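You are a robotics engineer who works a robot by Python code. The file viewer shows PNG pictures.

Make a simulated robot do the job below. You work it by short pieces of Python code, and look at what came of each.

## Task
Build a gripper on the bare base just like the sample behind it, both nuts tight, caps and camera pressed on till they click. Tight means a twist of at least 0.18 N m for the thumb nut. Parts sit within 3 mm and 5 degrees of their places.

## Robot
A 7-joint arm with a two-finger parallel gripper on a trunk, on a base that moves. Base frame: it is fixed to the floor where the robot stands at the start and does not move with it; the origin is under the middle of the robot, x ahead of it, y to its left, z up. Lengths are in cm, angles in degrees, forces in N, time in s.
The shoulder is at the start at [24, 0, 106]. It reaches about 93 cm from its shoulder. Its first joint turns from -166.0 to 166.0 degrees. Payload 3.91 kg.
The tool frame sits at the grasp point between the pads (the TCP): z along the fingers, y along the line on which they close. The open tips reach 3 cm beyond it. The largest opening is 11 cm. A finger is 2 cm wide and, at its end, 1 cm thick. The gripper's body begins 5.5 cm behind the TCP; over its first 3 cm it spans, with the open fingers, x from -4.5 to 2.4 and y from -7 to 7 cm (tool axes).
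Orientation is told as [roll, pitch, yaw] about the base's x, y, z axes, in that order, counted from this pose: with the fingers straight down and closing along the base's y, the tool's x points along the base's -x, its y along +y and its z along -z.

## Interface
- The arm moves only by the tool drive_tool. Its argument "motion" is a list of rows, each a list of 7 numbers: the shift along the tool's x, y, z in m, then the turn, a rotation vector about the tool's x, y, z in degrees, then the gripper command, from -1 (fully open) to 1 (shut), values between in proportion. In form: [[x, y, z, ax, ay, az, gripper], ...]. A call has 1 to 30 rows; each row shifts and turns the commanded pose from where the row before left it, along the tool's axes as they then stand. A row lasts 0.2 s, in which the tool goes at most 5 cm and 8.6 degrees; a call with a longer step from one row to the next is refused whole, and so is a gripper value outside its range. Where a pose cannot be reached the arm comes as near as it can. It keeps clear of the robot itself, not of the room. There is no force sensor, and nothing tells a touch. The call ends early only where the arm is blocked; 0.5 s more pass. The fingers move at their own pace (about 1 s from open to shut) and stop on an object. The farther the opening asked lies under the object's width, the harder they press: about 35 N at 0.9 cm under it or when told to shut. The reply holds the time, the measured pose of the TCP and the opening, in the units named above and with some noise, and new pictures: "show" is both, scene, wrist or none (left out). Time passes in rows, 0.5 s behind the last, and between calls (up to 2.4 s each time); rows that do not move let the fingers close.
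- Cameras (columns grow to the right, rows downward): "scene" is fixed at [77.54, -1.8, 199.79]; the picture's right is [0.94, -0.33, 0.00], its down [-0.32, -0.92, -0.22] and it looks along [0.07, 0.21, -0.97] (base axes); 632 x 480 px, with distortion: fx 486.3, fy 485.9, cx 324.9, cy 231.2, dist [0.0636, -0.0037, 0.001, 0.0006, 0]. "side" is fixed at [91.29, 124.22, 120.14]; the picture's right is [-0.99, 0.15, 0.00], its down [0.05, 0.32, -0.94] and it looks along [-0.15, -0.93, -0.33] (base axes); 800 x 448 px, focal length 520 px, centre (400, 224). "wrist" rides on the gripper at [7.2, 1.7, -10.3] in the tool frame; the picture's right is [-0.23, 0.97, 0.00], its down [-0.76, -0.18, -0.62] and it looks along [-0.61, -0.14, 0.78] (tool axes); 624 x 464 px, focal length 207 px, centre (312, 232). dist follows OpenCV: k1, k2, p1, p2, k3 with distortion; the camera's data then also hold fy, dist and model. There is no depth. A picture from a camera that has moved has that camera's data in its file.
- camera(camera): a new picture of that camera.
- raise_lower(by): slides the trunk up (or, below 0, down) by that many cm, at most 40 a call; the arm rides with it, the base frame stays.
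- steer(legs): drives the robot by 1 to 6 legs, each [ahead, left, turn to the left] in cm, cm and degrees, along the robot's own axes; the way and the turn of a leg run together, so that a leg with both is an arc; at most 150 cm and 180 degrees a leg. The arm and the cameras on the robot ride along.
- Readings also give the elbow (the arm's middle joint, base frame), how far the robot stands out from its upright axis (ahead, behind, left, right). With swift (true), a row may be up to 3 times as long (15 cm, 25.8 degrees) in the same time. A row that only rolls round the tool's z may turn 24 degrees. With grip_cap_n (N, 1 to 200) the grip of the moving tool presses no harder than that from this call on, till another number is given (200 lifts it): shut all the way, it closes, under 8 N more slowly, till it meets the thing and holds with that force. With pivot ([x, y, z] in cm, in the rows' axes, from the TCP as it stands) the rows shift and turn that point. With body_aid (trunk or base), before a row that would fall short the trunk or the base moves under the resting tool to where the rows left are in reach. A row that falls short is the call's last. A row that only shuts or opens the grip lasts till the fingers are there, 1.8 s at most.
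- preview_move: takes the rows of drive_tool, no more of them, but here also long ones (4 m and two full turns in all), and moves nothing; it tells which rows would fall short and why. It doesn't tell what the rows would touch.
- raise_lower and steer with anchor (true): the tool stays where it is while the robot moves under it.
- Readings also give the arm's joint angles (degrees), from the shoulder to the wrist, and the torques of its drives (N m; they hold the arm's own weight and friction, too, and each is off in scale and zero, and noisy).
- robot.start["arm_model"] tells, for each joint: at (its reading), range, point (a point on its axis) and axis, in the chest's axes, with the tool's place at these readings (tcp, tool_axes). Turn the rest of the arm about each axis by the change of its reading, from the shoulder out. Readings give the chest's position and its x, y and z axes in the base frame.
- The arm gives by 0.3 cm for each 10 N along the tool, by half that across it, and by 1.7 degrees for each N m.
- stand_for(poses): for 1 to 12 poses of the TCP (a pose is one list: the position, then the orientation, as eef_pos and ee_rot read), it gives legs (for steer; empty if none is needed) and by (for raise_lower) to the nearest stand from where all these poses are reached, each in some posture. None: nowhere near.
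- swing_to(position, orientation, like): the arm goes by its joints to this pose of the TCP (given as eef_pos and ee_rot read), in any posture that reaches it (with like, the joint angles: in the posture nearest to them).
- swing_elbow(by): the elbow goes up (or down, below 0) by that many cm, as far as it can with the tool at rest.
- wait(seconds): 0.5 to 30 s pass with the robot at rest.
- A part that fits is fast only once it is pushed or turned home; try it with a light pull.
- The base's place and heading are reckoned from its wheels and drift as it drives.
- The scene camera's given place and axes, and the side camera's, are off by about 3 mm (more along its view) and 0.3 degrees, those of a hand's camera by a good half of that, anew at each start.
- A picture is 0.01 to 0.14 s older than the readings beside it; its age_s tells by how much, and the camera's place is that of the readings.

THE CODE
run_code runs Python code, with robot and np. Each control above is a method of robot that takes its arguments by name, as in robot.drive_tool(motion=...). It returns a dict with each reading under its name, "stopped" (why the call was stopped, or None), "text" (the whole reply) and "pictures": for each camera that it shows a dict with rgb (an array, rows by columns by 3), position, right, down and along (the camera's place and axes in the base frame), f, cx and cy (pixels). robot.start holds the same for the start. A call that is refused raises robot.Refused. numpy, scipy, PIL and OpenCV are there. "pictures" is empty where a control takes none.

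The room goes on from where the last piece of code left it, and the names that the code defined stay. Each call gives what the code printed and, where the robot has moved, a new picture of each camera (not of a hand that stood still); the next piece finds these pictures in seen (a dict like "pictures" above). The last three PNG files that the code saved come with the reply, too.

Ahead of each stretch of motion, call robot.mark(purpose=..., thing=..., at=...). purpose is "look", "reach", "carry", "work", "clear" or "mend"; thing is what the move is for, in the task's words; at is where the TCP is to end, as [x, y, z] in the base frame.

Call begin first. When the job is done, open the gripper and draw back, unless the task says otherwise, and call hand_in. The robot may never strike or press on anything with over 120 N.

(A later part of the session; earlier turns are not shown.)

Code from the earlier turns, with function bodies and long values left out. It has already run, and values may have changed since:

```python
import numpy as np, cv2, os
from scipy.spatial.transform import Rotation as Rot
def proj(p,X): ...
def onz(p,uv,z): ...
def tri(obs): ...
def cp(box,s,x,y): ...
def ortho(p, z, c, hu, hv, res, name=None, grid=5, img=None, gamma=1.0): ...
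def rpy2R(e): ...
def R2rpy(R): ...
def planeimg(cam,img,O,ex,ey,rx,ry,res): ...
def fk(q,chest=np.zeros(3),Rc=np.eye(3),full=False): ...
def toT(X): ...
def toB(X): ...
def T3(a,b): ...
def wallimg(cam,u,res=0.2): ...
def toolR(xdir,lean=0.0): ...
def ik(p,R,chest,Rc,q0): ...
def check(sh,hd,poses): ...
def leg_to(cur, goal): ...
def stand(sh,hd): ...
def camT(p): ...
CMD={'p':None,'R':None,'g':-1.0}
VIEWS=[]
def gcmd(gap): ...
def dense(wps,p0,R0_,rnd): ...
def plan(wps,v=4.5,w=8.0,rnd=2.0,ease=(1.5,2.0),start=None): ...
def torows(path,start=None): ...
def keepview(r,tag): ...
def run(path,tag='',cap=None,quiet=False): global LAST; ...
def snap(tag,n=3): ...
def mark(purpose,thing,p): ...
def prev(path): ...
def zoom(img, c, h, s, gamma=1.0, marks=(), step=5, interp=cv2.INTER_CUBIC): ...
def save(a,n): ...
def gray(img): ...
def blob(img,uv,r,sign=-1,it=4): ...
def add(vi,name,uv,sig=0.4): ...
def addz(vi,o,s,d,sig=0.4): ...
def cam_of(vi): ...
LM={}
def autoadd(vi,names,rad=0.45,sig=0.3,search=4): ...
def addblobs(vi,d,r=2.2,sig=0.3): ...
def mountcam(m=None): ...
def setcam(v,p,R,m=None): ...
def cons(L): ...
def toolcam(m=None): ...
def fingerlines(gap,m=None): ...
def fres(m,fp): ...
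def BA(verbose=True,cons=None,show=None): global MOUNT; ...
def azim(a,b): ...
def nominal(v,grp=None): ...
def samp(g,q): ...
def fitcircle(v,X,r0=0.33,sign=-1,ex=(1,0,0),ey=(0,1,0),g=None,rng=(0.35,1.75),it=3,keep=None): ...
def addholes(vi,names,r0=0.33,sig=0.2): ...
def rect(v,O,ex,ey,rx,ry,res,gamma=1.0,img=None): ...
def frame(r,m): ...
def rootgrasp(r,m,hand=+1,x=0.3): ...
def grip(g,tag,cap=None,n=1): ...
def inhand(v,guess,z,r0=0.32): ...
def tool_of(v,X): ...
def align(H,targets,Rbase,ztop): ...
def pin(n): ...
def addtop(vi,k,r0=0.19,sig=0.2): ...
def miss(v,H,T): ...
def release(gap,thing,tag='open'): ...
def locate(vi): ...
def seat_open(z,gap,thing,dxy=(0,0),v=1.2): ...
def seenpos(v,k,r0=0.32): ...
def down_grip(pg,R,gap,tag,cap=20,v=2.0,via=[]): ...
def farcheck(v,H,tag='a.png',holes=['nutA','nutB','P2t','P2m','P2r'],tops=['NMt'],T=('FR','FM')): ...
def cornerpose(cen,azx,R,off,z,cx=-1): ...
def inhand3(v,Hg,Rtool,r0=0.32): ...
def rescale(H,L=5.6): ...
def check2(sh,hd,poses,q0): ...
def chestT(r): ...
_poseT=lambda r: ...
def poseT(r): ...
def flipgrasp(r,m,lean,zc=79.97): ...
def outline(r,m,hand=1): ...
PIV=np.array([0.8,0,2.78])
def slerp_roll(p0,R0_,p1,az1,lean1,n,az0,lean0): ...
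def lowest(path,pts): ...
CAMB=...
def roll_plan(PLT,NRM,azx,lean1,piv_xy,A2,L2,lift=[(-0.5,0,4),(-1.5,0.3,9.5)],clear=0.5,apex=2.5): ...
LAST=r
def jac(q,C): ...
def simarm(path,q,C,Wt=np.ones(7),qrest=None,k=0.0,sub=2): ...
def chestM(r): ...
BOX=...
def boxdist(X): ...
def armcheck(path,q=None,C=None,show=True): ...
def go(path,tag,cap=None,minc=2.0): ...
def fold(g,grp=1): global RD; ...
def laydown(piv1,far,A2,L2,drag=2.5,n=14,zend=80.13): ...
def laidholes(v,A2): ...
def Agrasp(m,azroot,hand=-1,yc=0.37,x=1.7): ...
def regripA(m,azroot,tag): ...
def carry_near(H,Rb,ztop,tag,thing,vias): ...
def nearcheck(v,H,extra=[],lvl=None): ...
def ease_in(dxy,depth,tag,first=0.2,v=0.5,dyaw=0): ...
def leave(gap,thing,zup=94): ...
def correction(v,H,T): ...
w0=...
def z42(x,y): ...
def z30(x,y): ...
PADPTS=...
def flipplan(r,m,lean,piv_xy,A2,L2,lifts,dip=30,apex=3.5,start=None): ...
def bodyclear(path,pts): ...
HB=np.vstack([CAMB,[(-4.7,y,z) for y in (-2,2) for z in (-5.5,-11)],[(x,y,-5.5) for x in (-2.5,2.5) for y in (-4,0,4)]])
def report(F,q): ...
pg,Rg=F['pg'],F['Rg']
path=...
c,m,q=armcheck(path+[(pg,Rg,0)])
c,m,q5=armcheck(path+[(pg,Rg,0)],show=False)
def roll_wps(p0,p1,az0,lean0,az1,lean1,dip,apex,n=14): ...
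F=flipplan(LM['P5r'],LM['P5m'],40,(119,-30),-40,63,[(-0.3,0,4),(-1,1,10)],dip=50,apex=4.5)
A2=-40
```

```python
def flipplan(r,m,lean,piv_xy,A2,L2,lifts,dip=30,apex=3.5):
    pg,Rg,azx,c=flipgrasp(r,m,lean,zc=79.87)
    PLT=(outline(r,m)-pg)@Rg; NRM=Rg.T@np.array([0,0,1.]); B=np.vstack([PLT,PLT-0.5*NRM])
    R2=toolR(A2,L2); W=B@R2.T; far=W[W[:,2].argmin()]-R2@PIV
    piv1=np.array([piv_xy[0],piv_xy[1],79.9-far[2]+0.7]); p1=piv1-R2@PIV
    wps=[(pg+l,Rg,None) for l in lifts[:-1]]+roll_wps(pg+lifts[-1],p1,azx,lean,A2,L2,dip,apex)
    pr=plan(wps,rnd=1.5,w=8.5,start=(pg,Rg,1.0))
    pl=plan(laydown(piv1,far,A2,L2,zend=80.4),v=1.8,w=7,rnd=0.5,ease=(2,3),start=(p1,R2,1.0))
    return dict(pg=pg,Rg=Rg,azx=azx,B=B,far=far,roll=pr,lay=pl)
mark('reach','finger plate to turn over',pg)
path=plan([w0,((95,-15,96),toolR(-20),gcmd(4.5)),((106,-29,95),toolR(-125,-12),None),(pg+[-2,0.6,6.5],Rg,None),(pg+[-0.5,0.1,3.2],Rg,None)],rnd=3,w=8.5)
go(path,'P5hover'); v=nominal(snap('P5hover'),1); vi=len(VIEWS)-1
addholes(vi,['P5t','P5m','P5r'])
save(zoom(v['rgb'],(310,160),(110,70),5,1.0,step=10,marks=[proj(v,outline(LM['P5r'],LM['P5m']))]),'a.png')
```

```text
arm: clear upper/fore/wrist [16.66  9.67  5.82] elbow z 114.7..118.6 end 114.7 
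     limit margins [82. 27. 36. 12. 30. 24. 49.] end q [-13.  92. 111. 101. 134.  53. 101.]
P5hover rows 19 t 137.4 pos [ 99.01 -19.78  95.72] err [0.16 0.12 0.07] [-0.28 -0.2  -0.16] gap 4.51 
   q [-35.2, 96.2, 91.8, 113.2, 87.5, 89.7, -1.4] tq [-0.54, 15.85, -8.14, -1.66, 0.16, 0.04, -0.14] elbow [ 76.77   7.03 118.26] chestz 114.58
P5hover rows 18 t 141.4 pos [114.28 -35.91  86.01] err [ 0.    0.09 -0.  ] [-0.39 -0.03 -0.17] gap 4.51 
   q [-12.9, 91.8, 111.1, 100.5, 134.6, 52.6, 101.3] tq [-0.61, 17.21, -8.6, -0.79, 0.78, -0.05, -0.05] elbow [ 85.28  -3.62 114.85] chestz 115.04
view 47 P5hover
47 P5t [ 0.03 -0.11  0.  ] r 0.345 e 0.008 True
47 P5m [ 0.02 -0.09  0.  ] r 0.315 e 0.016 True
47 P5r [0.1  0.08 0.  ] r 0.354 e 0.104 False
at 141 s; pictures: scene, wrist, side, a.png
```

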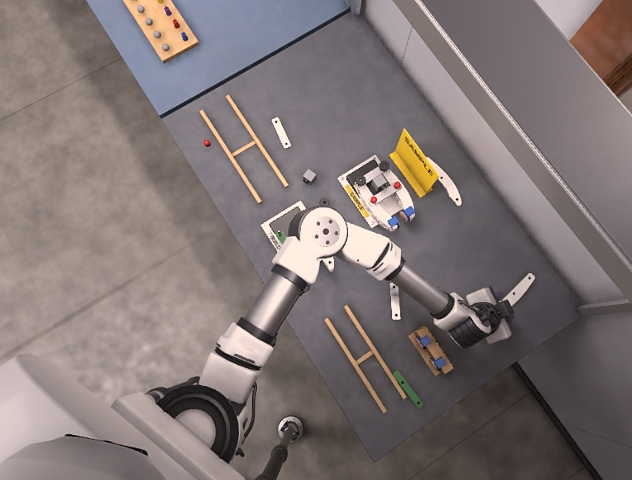

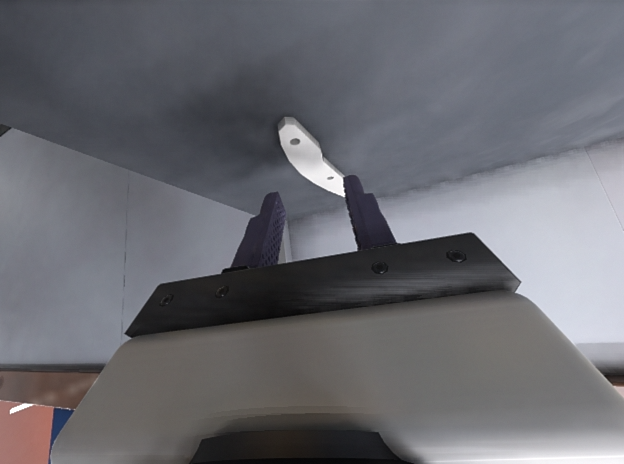

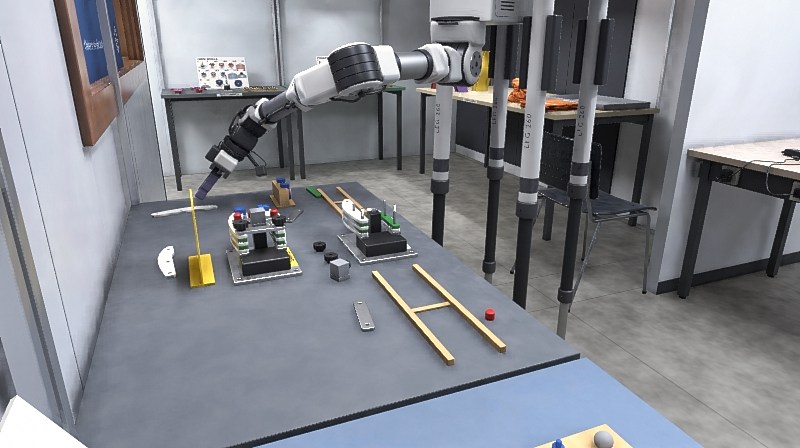

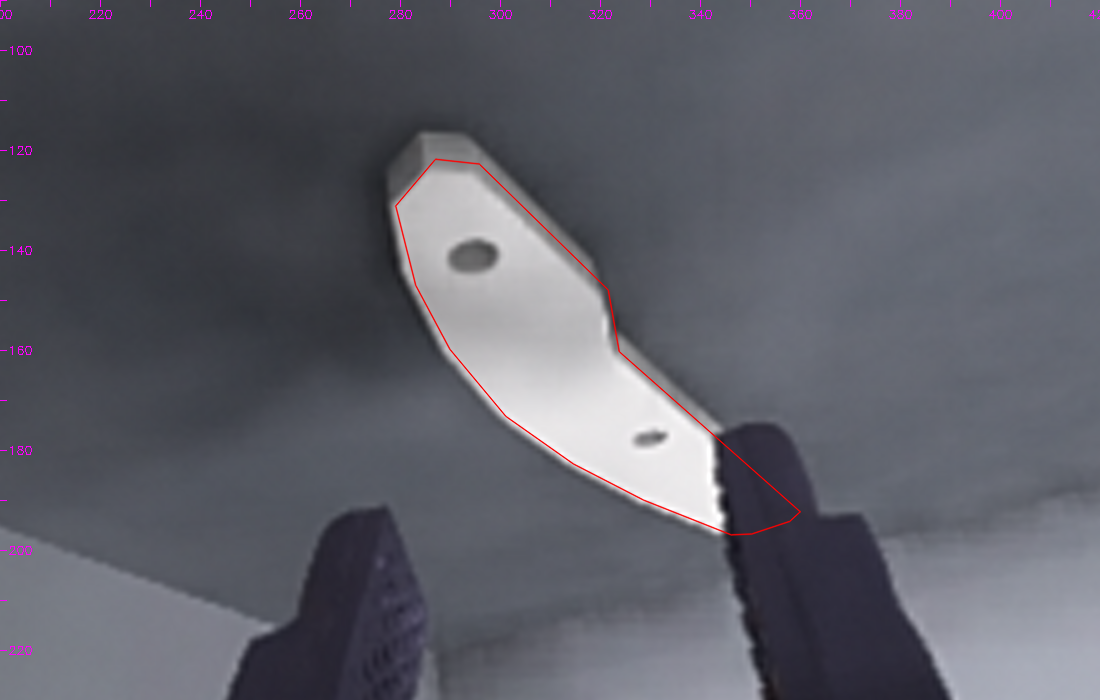

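```python
off=np.array([0.03,-0.1,0]); r5,m5=LM['P5r']+off,LM['P5m']+off
F=flipplan(r5,m5,40,(119,-30),-40,63,[(-0.3,0,4),(-1,1,10)],dip=50,apex=4.5)
v=down_grip(F['pg'],F['Rg'],4.0,'P5grip',cap=20)
save(zoom(v['rgb'],(320,185),(70,45),8,0.8,step=10,marks=[proj(v,outline(r5,m5))]),'a.png')
report(F,LAST['joint angles'])
```

```text
P5grip rows 6 t 144.2 pos [114.85 -36.06  82.96] err [0.04 0.14 0.15] [-0.39 -0.03  0.13] gap 2.47 
   q [-11.4, 88.6, 113.1, 97.1, 137.8, 51.1, 100.4] tq [-0.06, 18.09, -8.2, -0.93, 0.6, -0.11, -0.07] elbow [ 85.82  -4.53 112.85] chestz 115.04
view 48 P5grip
roll rows 25 plate clear 0.7 hand clear 2.0 steep 78.18885218595751
arm: clear upper/fore/wrist [6.76 5.14 6.  ] elbow z 104.5..120.4 end 104.5 
     limit margins [127.  25.  35.  46.  28.  31.  65.] end q [-37.  74.  96. 101. 119.  25. -13.]
lay rows 12 hand clear 5.5
arm: clear upper/fore/wrist [7.15 5.32 6.78] elbow z 104.9..115.2 end 114.7 
     limit margins [126.  32.  39.  43.  46.  43. 159.] end q [-20.  91. 108.  86.  87.  72.  -6.]
at 144 s; pictures: scene, wrist, side, a.png
```

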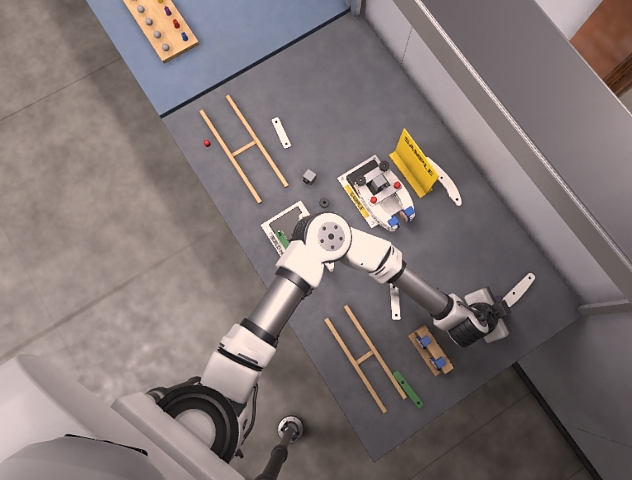

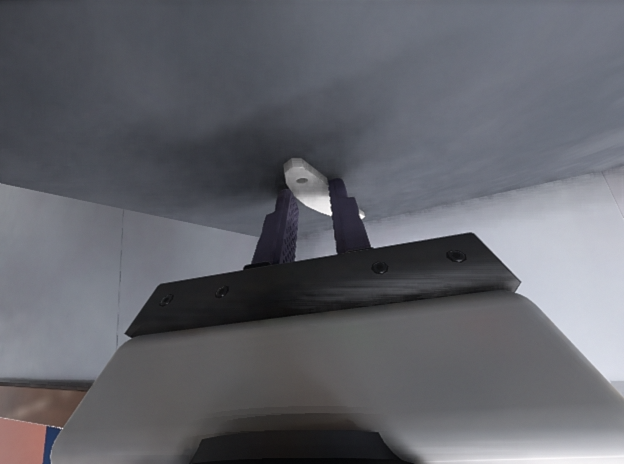

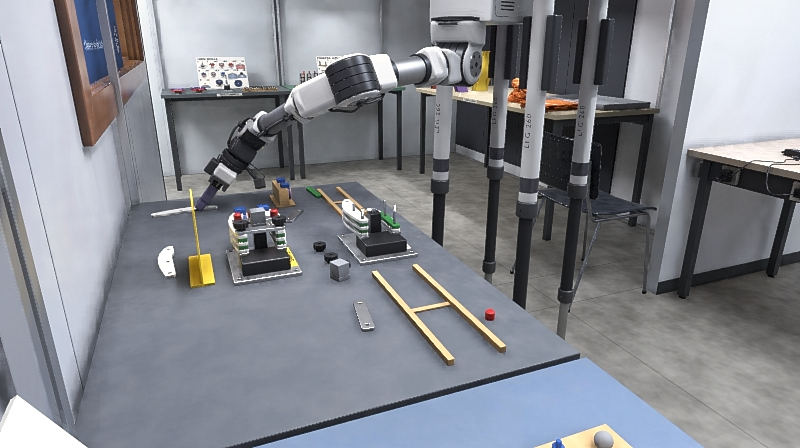

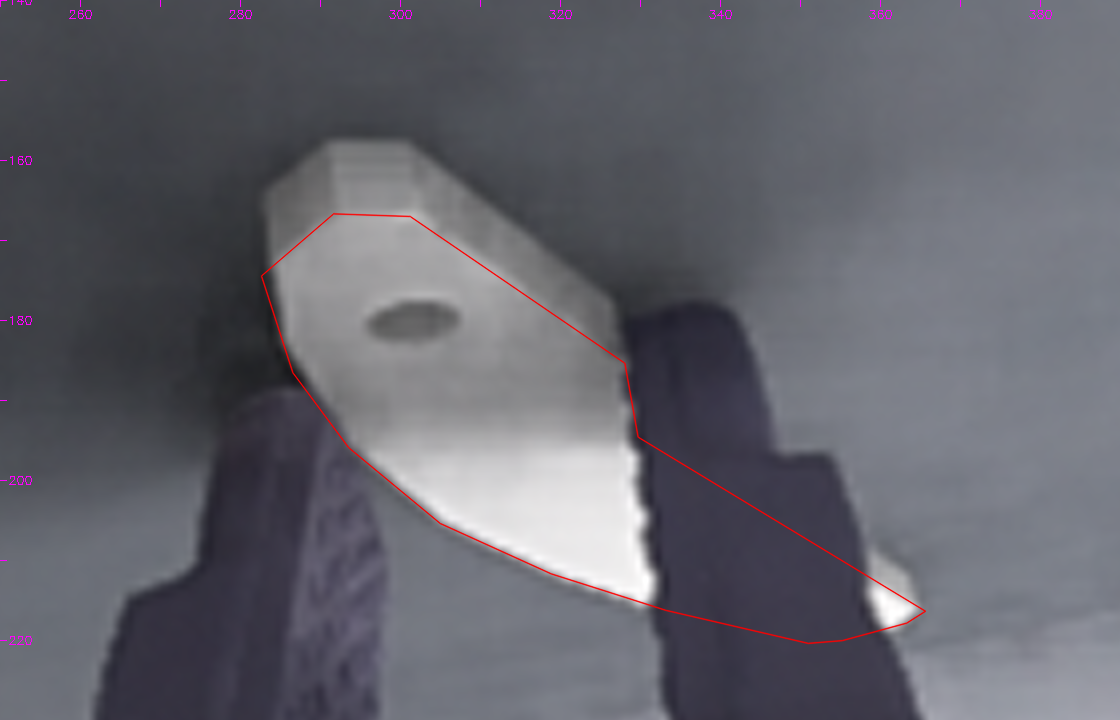

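```python
mark('work','finger plate, turned over',F['lay'][-1][0])
go(F['roll'],'P5roll',cap=20)
assert 2.3<LAST['finger_gap']<2.6
go([(CMD['p'].copy(),CMD['R'],1.0)]+F['lay'],'P5lay',cap=4); v=nominal(snap('P5flat'),1); vi=len(VIEWS)-1
def laid(v,A2):
    p,R=v['pose']; c=p+R@PIV; c[2]=80.42; a=np.radians(A2-20.5); e=np.array([np.cos(a),np.sin(a),0]); n=np.cross([0,0,1],e); out=[]
    for g in (c+4.99*e+0.24*n, c-1.79*e-0.36*n):
        best=None
        for dx in (-0.4,0,0.4):
            for dy in (-0.4,0,0.4):
                X,r,er=fitcircle(v,g+dx*e+dy*n,0.32,it=5); sc=er+abs(r-0.32)
                if best is None or sc<best[0]: best=(sc,X,r,er)
        print(best[1],best[1]-g,'r %.3f e %.3f'%best[2:]); out.append(best[1])
    m,t=out; az=azim(t,m)-5.06; print('spacing',np.linalg.norm(m-t),'az root',az)
    return m,az
m,azr=laid(v,-40)
a=m+5.6*np.array([np.cos(np.radians(azr)),np.sin(np.radians(azr)),0])
save(zoom(v['rgb'],(330,130),(110,130),3,0.8,step=10,marks=[proj(v,outline(a,m,-1))]),'a.png')
```

```text
arm: clear upper/fore/wrist [6.76 5.14 6.  ] elbow z 104.5..120.4 end 104.5 
     limit margins [127.  25.  35.  46.  28.  31.  65.] end q [-37.  74.  96. 101. 119.  25. -13.]
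P5roll rows 25 t 149.5 pos [116.87 -27.97  92.45] err [0.05 0.21 0.19] [-0.27 -0.04  0.14] gap 2.47 
   q [-37.3, 72.8, 95.5, 100.9, 118.4, 25.3, -12.0] tq [-0.68, 16.66, -10.29, 1.15, 0.16, -1.11, 0.02] elbow [ 74.68   6.41 104.26] chestz 114.98
arm: clear upper/fore/wrist [6.24 5.04 6.71] elbow z 103.9..114.7 end 114.3 
     limit margins [126.  33.  40.  42.  45.  42. 160.] end q [-20.  91. 107.  86.  88.  73.  -6.]
P5lay rows 13 t 152.6 pos [109.54 -22.01  83.34] err [-0.02  0.07  0.16] [-0.47 -0.26  0.3 ] gap 1.17 
   q [-20.4, 90.3, 106.9, 86.5, 88.4, 72.8, -6.3] tq [0.33, 19.45, -8.04, -0.96, 0.2, 0.05, -0.08] elbow [ 83.04   0.46 114.13] chestz 114.98
view 49 P5flat
[113.03 -27.34  80.42] [ 0.19 -0.52  0.  ] r 0.313 e 0.078
[109.6  -21.11  80.42] [0.62 0.1  0.  ] r 0.331 e 0.085
spacing 7.110263584501986 az root -66.17004200785938
at 153 s; pictures: scene, wrist, side, a.png
```

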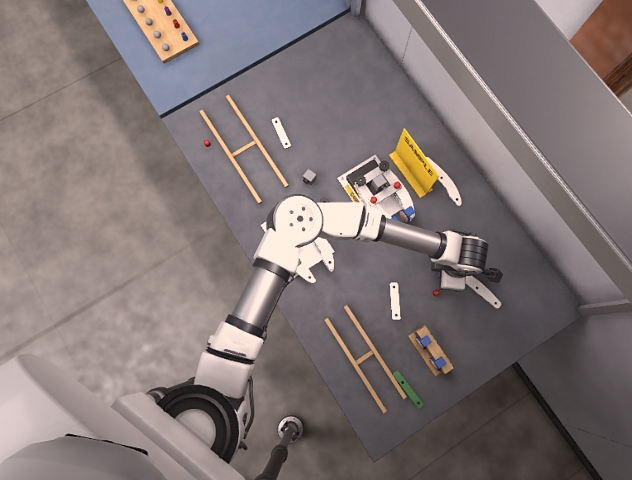

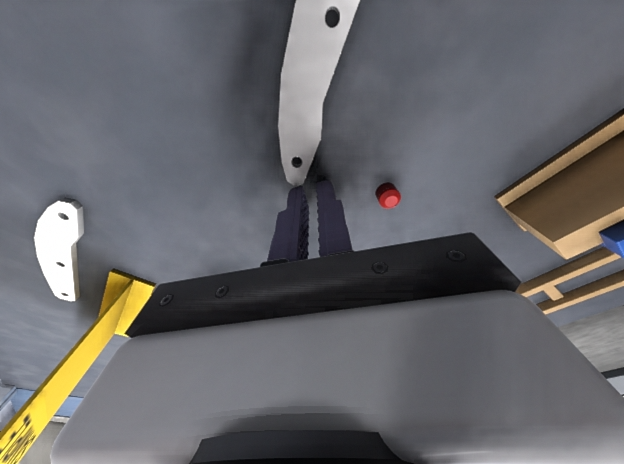

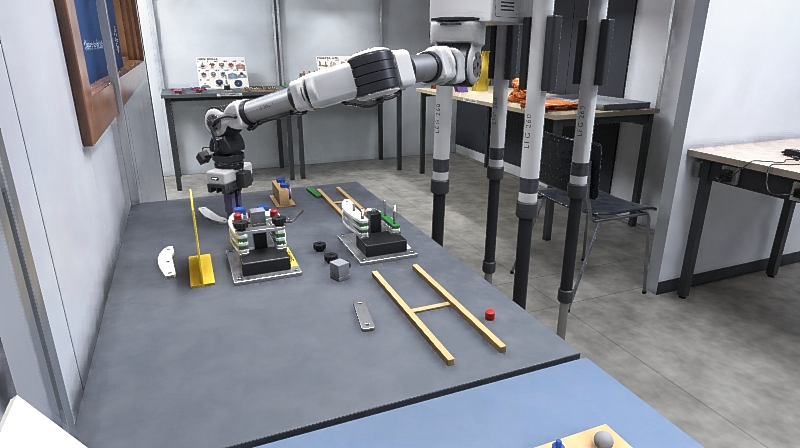

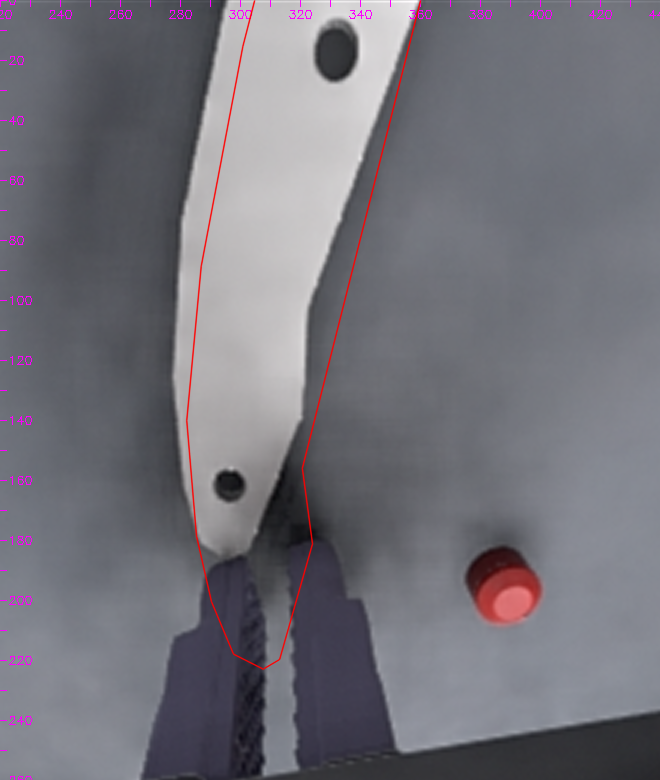

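```python
m=fitcircle(v,onz(v,[(332,16.5)],80.42)[0],0.32,it=5); t=fitcircle(v,onz(v,[(296.5,161.5)],80.42)[0],0.32,it=5); print(m,t)
m,t=m[0],t[0]; azr=azim(t,m)-5.06; print(np.linalg.norm(m-t),azr)
pg=Agrasp(m,azr); pg[2]=82.95; R=toolR(azr); c=CMD['p'].copy(); print(pg)
mark('reach','finger plate',pg)
path=plan([(c+[0,0,1.5],CMD['R'],gcmd(4.2)),(pg+[0,0,1.5],R,None),(pg,R,None)],v=2,w=8.5,rnd=0.7)
path+=[(pg,R,gcmd(4.2)),(pg,R,1.0)]
go(path,'P5A',cap=20); v=nominal(snap('P5A'),1)
H=inhand(v,[(7.3,0.4),(1.7,0.4)],2.57)
save(zoom(v['rgb'],(310,130),(110,130),3,0.8,step=10),'a.png')
```

```text
(array([114.31, -29.9 ,  80.42]), np.float64(0.32732659545202025), 0.009121223350762311) (array([111.93, -23.54,  80.42]), np.float64(0.3446619160375228), 0.007811148666873747)
6.789434808140546 -74.56518108026069
[114.21 -28.16  82.95]
arm: clear upper/fore/wrist [14.7  10.76  8.49] elbow z 112.7..114.7 end 112.7 
     limit margins [144.  33.  40.  60.  76.  39. 142.] end q [ -8.  88. 105.  72.  87.  75.  30.]
P5A rows 9 t 156.2 pos [114.24 -28.24  83.08] err [ 0.03 -0.08  0.13] [-0.19 -0.05  0.07] gap 2.47 
   q [-8.0, 88.0, 105.1, 71.9, 87.1, 74.8, 30.4] tq [-0.22, 20.4, -8.2, -1.2, 0.01, 0.04, -0.04] elbow [ 86.51  -6.81 112.48] chestz 114.98
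view 50 P5A
  hole [7.26 0.37 2.57] r 0.320 e 0.013
  hole [1.68 0.38 2.57] r 0.322 e 0.008
  spacing 5.580 angle 179.85
at 156 s; pictures: scene, wrist, side, a.png
```

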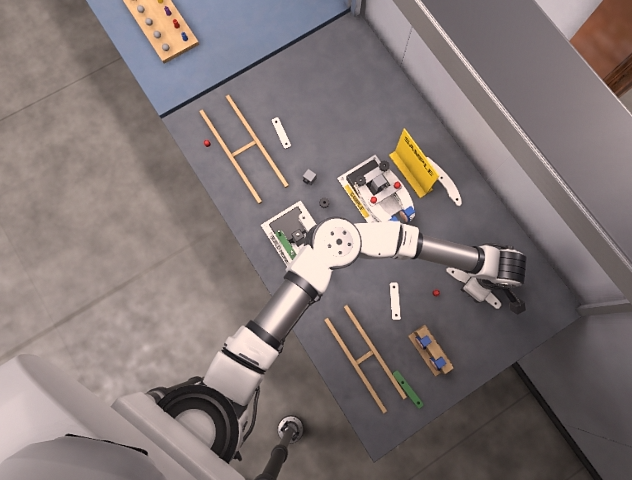

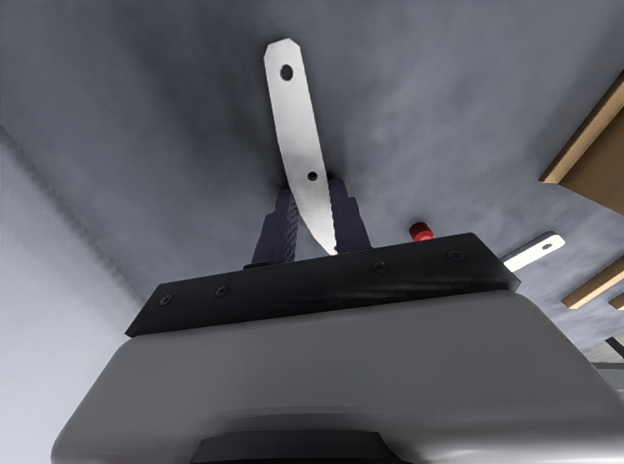

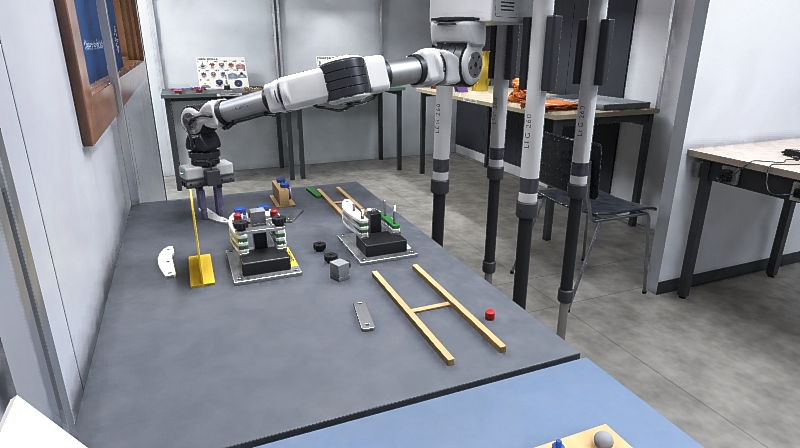

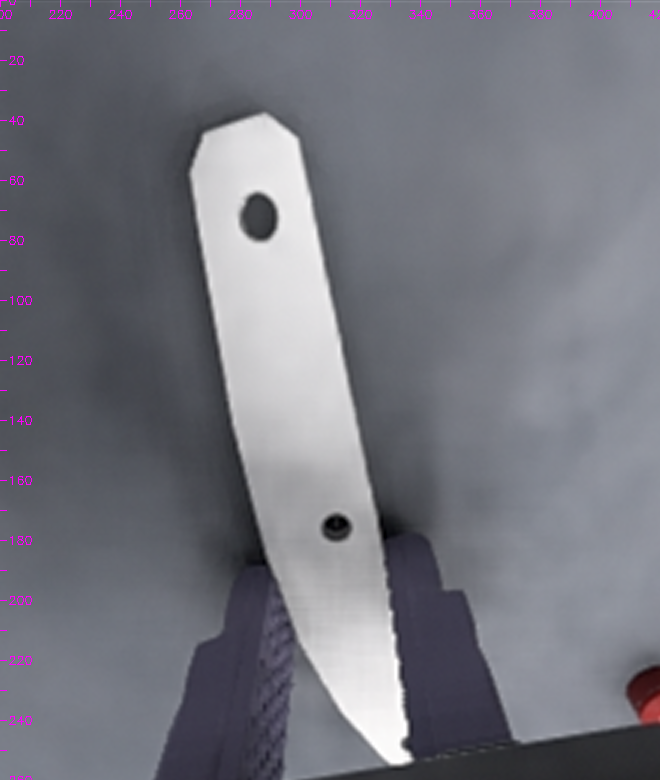

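```python
H=rescale(H); print(H)
c=CMD['p']
v=carry_near(H,toolR(90),90.45,'P5over','finger plate',[(c+[-0.5,0,4.5],CMD['R'],None),((98,-20,94),toolR(-5),None)])
H2=inhand(v,H[:,:2],H[0,2]); e=nearcheck(v,H,['FTip']); d,dy=correction(v,H,[pin('NR'),pin('NM')])
```

```text
[[7.26 0.36 2.62]
 [1.66 0.38 2.62]]
[80.65 -0.55 93.07]
arm: clear upper/fore/wrist [15.54 12.45  9.57] elbow z 113.5..128.6 end 128.0 
     limit margins [83. 11. 42.  9. 77. 37. 48.] end q [ -81.  112.  102.  136.   82.   66. -120.]
P5over rows 23 t 161.4 pos [80.6  -0.55 92.94] err [-0.05  0.   -0.13] [-0.3   0.    0.03] gap 2.47 
   q [-82.5, 105.6, 99.0, 135.9, 85.1, 72.5, -120.7] tq [-0.01, 13.33, -7.03, -1.65, 0.17, -0.06, -0.12] elbow [ 49.57  14.38 123.97] chestz 114.78
view 51 P5over
  hole [7.27 0.39 2.62] r 0.334 e 0.028
  hole [1.67 0.39 2.62] r 0.325 e 0.009
  spacing 5.602 angle 179.99
51 nutB [0.26 0.   0.  ] r 0.335 e 0.013 True
51 FTip [ 0.15 -0.14  0.  ] r 0.324 e 0.012 True
51 FRt [-0.02  0.04  0.  ] r 0.170 e 0.065 False
51 NRt [0.05 0.03 0.  ] r 0.188 e 0.018 True
51 peg [ 0.13 -0.02  0.  ] r 0.306 e 0.015 True
locate 51 [-0.07 -0.02 -0.22 -0.11  0.13 -0.06] res {'nutB': [-0.1, 0.1], 'FTip': [0.1, -0.0], 'NRt': [0.0, -0.0], 'peg': [-0.3, -0.0]}
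51 nutB [0. 0. 0.] r 0.331 e 0.013 True
51 FTip [-0.01 -0.    0.  ] r 0.320 e 0.011 True
51 FRt [ 0.08 -0.03  0.  ] r 0.208 e 0.006 True
51 NRt [-0. -0.  0.] r 0.184 e 0.018 True
51 peg [ 0.02 -0.01  0.  ] r 0.302 e 0.015 True
locate 51 [-0.08  0.   -0.3  -0.46 -0.06  0.09] res {'nutB': [0.1, 0.0], 'FTip': [-0.0, 0.2], 'FRt': [-0.3, -0.1], 'NRt': [0.2, -0.0], 'peg': [0.1, 0.2]}
holes [[81.04  6.69 90.09]
 [80.97  1.09 90.14]] 
pin-hole [0.09 0.01 0.08 0.02] yaw err -0.09
correct [0.08 0.02] yaw -0.09 z [90.09 90.14]
at 161 s; pictures: scene, wrist, side, a.png
```

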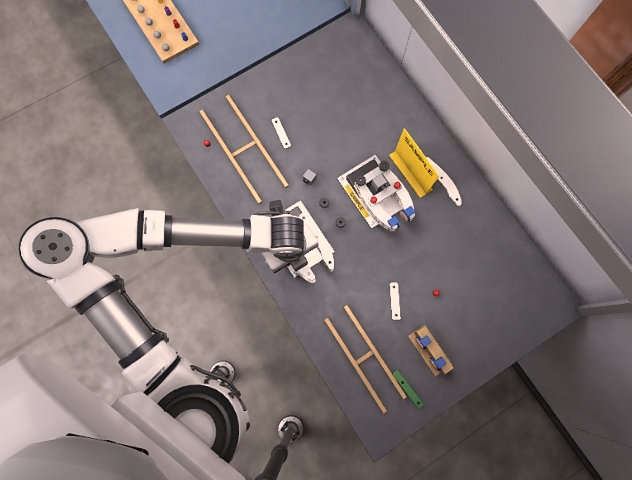

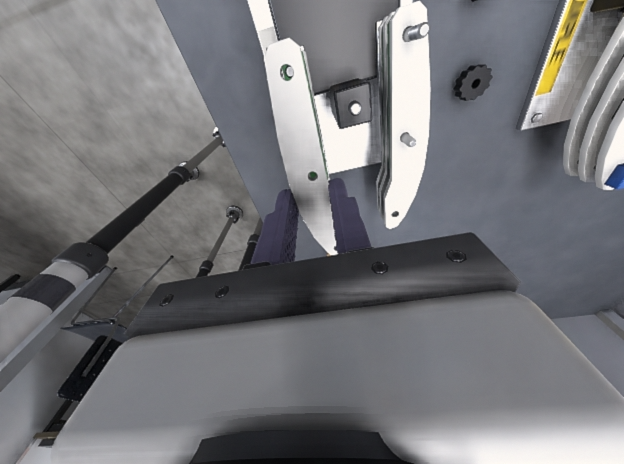

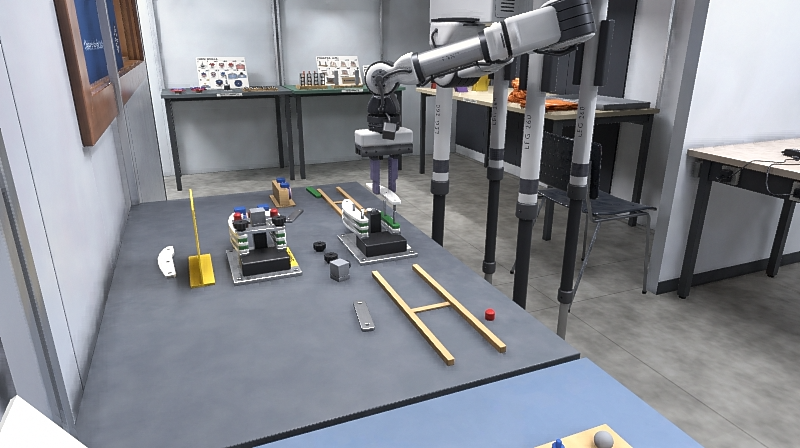

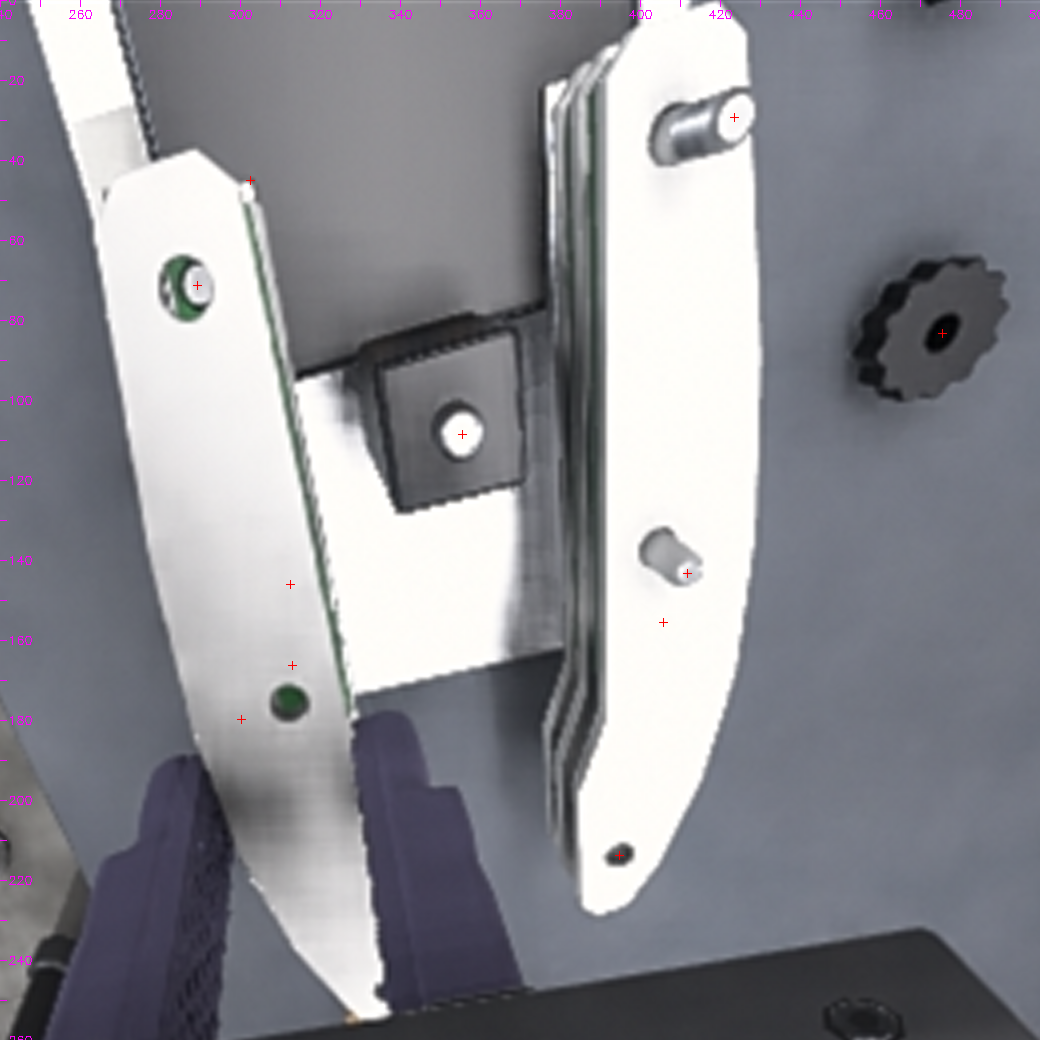

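```python
v=ease_in([0.07,0.015],1.8,'P5in',first=0.12)
H2=inhand(v,H[:,:2],H[0,2]); e=nearcheck(v,H,['FTip'])
```

```text
P5in rows 6 t 163.6 pos [80.79 -0.5  91.19] err [ 0.07  0.03 -0.08] [-0.3   0.01 -0.07] gap 2.48 
   q [-81.5, 104.3, 101.9, 135.5, 87.9, 71.4, -121.4] tq [-0.18, 12.89, -6.75, -1.17, 0.12, -0.03, -0.08] elbow [ 49.85  14.49 123.02] chestz 114.78
view 52 P5in
  hole [7.25 0.34 2.62] r 0.359 e 0.015
  hole [1.67 0.38 2.62] r 0.339 e 0.019
  spacing 5.585 angle 179.64
52 nutB [ 0.19 -0.01  0.  ] r 0.339 e 0.011 True
52 FTip [ 0.08 -0.16  0.  ] r 0.329 e 0.017 True
52 FRt [-0.09  0.05  0.  ] r 0.169 e 0.067 False
52 NRt [0.02 0.01 0.  ] r 0.208 e 0.004 True
52 peg [ 0.06 -0.03  0.  ] r 0.302 e 0.020 True
locate 52 [-0.03 -0.   -0.19 -0.13  0.07 -0.  ] res {'nutB': [-0.0, 0.2], 'FTip': [0.2, -0.2], 'NRt': [-0.1, -0.0], 'peg': [0.1, -0.0]}
52 nutB [-0.    0.01  0.  ] r 0.335 e 0.011 True
52 FTip [-0.02 -0.02  0.  ] r 0.326 e 0.017 True
52 FRt [ 0.05 -0.02  0.  ] r 0.205 e 0.005 True
52 NRt [ 0. -0.  0.] r 0.205 e 0.004 True
52 peg [-0.01 -0.    0.  ] r 0.298 e 0.020 True
locate 52 [-0.04  0.01 -0.24 -0.41 -0.06  0.12] res {'nutB': [0.1, 0.2], 'FTip': [0.0, -0.1], 'FRt': [-0.2, -0.1], 'NRt': [0.0, 0.0], 'peg': [0.4, 0.2]}
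holes [[81.15  6.71 88.36]
 [81.08  1.11 88.4 ]] 
pin-hole [-0.02 -0.01 -0.03  0.01] yaw err -0.12
at 164 s; pictures: scene, wrist, side, a.png
```

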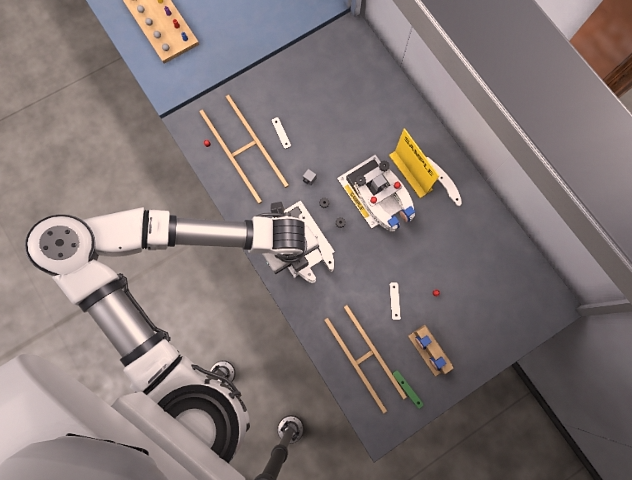

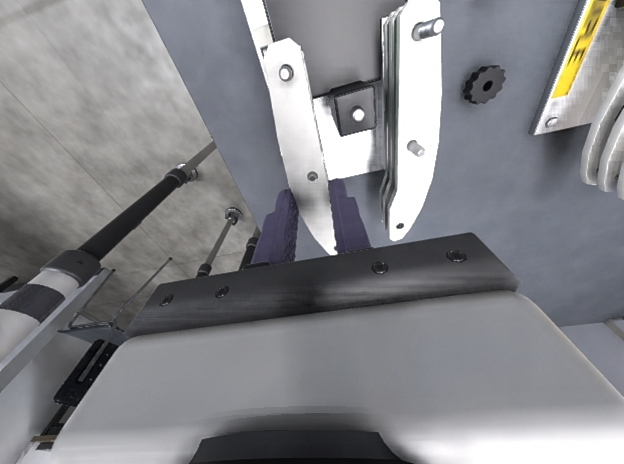

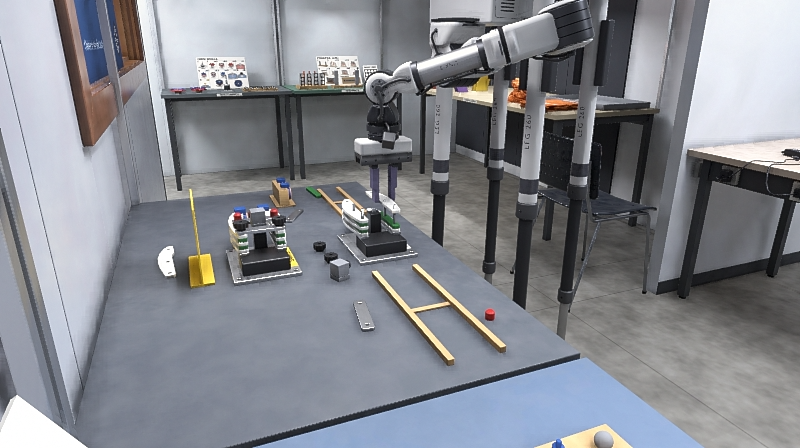

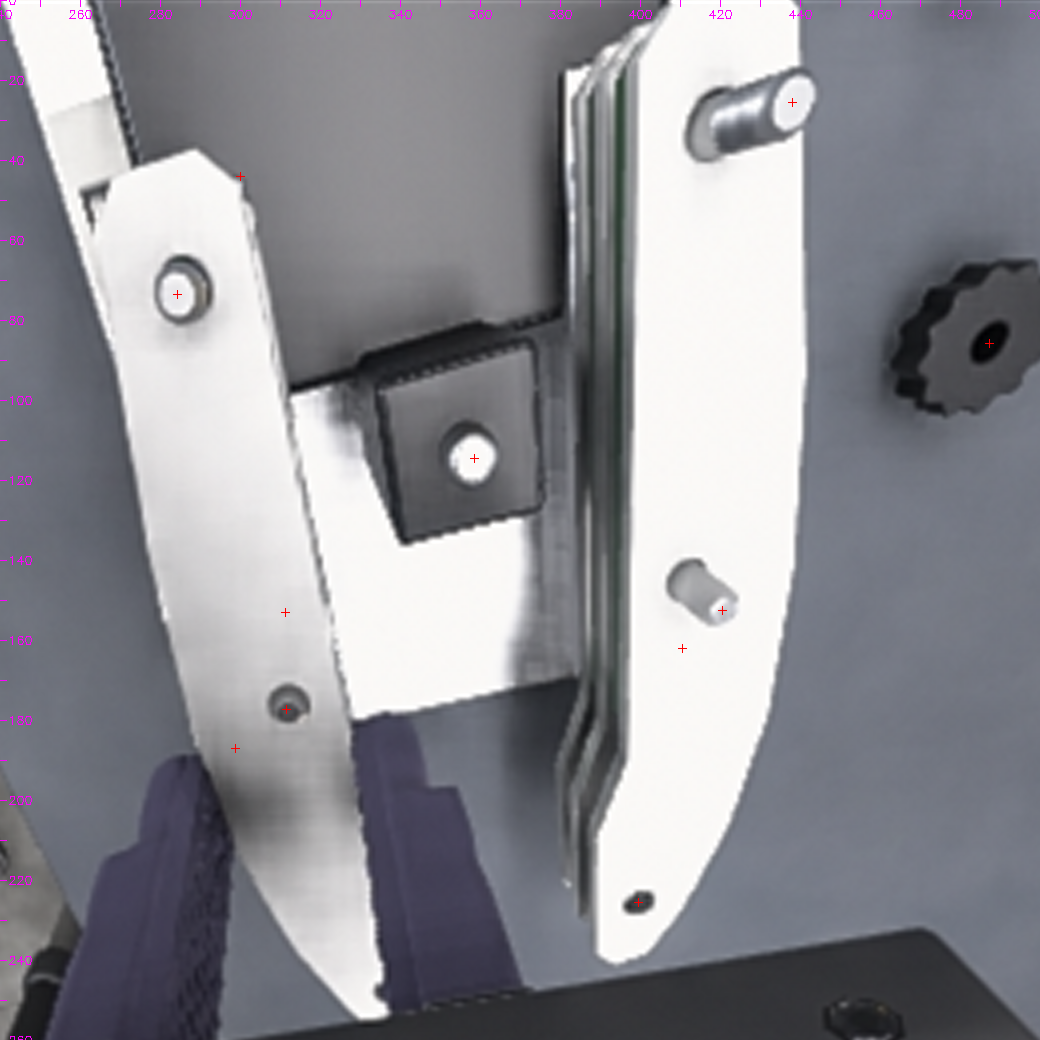

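```python
v=seat_open(88.58,3.6,'finger plate',(-0.02,0.0))
H2=inhand(v,H[:,:2],H[0,2])
save(zoom(v['rgb'],(350,130),(130,130),3,1.0,step=10),'a.png')
if abs(H2[0,0]-H[0,0])<0.15 and abs(H2[1,0]-H[1,0])<0.15: w0=leave(3.6,'finger plate',94.3)
ex,ey=frame(LM['G3r'],LM['G3m']); cen=LM['G3r']+3.75*ex; azx=azim(LM['G3r'],LM['G3m'])-90; print(cen,azx)
for ln in (22,15):
    Rg=toolR(azx,ln); pg=cornerpose(cen,azx,Rg,-0.2,79.95)
    path=plan([w0,((86,-20,94.5),toolR(45,ln/2),-1),(pg+[0.3,2,7],Rg,None),(pg+[0.3,0,3.5],Rg,None)],rnd=2.5,w=8.5)
    c,m,q=armcheck(path+[(pg,Rg,0)])
    Rp=toolR(180,ln); pp=np.array([81.9,2.95,93.2])
    p2=plan([(pg+[0,0,5],Rg,None),((87,-20,95),toolR(-85,ln),None),(pp+[0.5,-4,1.3],Rp,None),(pp,Rp,None),(pp-[0,0,4],Rp,None)],rnd=3,w=8.5,start=(pg,Rg,1)); armcheck(p2,q)
```

```text
seat rows 4 t 165.2 pos [80.78 -0.58 88.57] err [ 0.08 -0.05 -0.01] [-0.1   0.   -0.07] gap 2.48 
   q [-80.2, 102.4, 106.2, 135.0, 92.4, 69.8, -122.8] tq [0.07, 13.15, -6.67, -1.04, -0.03, -0.08, -0.07] elbow [ 50.53  15.06 121.4 ] chestz 114.78
view 53 seat
  hole [7.26 0.4  2.62] r 0.337 e 0.072
  hole [1.63 0.37 2.62] r 0.368 e 0.090
  spacing 5.636 angle -179.72
open rows 1 t 166.0 pos [80.48 -0.68 88.42] err [-0.22 -0.15 -0.16] [-0.1   0.   -0.07] gap 3.57 
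   q [-80.2, 102.4, 106.4, 135.1, 92.6, 69.7, -123.0] tq [-0.38, 12.8, -7.32, -1.45, 0.01, -0.02, -0.06] elbow [ 50.56  15.14 121.61] chestz 114.78
[ 86.5  -39.58  80.61] 4.388092603140365
arm: clear upper/fore/wrist [19.56 13.04  6.54] elbow z 118.1..126.2 end 118.1 
     limit margins [83. 15. 30.  4. 40. 38. 48.] end q [  -3.   98.  117.  134.  124.   76. -124.]
arm: clear upper/fore/wrist [20.19 10.71  4.72] elbow z 119.1..135.1 end 120.7 
     limit margins [95. -2. 32.  1. 42. 23. 17.] end q [-68. 101. 107. 117.  78.  89. 155.]
arm: clear upper/fore/wrist [19.05 13.02  6.52] elbow z 117.6..125.5 end 117.6 
     limit margins [83. 16. 32.  5. 48. 40. 50.] end q [  -6.   97.  115.  131.  116.   73. -116.]
arm: clear upper/fore/wrist [19.73 11.5   5.24] elbow z 118.6..128.1 end 119.2 
     limit margins [90. 11. 34.  5. 50. 25. 18.] end q [-73.  98. 104. 121.  83.  87. 154.]
at 166 s; pictures: scene, wrist, side, a.png
```

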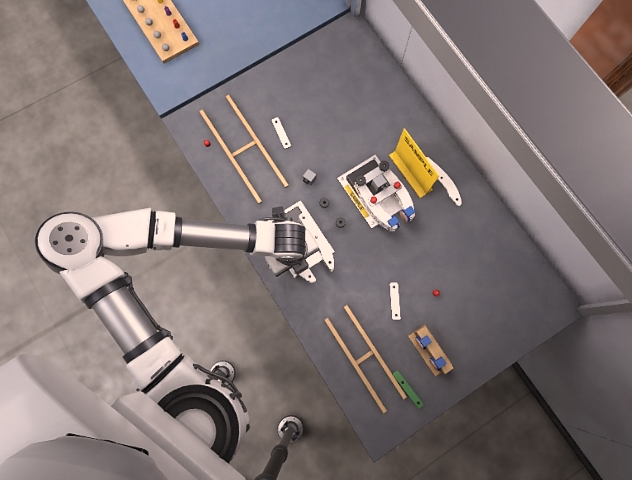

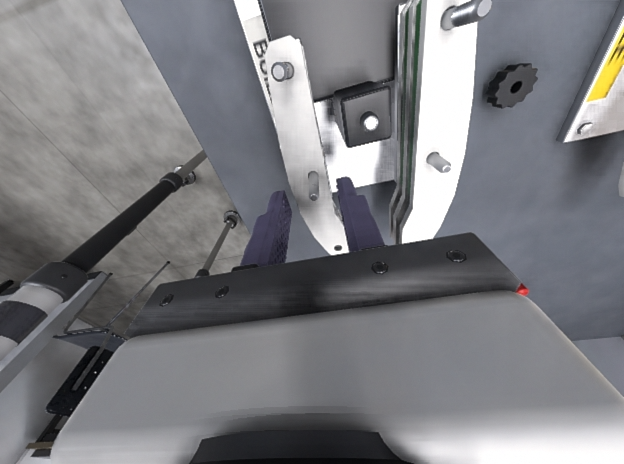

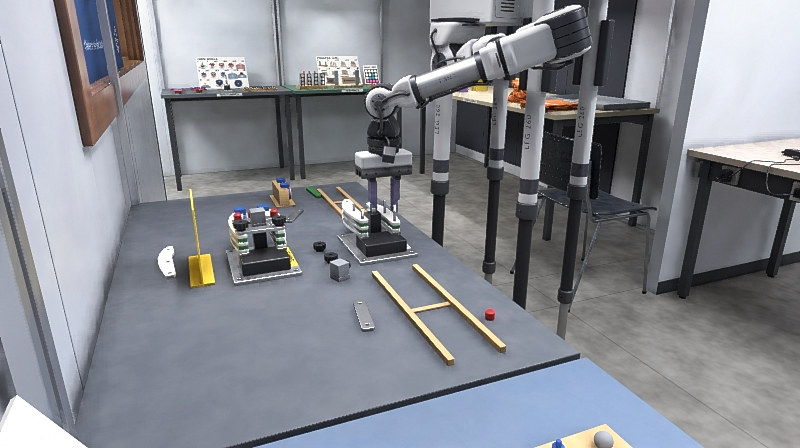

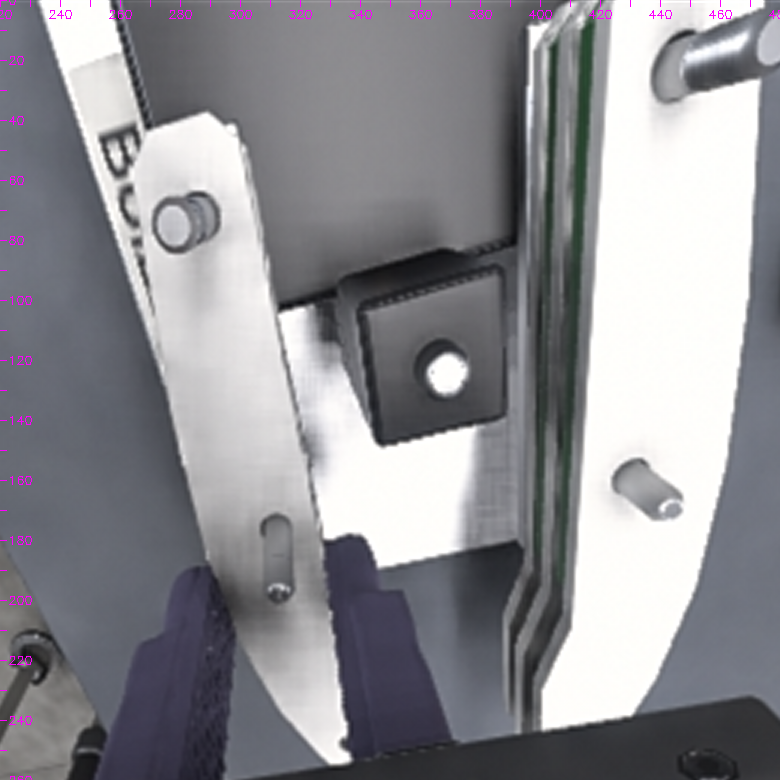

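```python
ln=16; Rg=toolR(azx,ln); pg=cornerpose(cen,azx,Rg,-0.25,79.95)
path=plan([w0,((89,-18,94.5),toolR(45,ln/2),-1),(pg+[0.5,2,7],Rg,None),(pg+[0.3,0,3.5],Rg,None)],rnd=2.5,w=8.5)
mark('reach','green spacer',pg)
go(path,'G3hover'); v=nominal(snap('G3hover'),1); vi=len(VIEWS)-1
addholes(vi,['G3r','G3m'])
a,b=seenpos(v,'G3r'),seenpos(v,'G3m'); print(a,b,np.linalg.norm(a-b))
ex,ey=frame(a,b); save(rect(v,a+[0,0,0.15],ex,-ey,(-3,12),(-3,3),0.0125),'a.png')
```

```text
arm: clear upper/fore/wrist [20.38 13.03  6.53] elbow z 119.7..125.2 end 119.7 
     limit margins [83. 17. 37.  8. 52. 40. 50.] end q [  -7.  100.  110.  133.  112.   75. -115.]
G3hover rows 14 t 169.5 pos [ 86.66 -39.65  86.6 ] err [-0.02 -0.06 -0.01] [-0.49  0.06  0.37] gap 11.0 
   q [-7.5, 99.2, 109.5, 133.1, 112.2, 75.4, -115.1] tq [-0.18, 13.82, -7.17, -0.06, 0.39, 0.11, -0.05] elbow [ 86.81  -7.06 119.17] chestz 114.81
view 54 G3hover
54 G3r [-0.02  0.13  0.  ] r 0.333 e 0.008 True
54 G3m [0.03 0.14 0.  ] r 0.336 e 0.009 True
[ 86.76 -43.18  80.61] [ 86.39 -37.58  80.61] 5.620226989311301
at 169 s; pictures: scene, wrist, side, a.png
```

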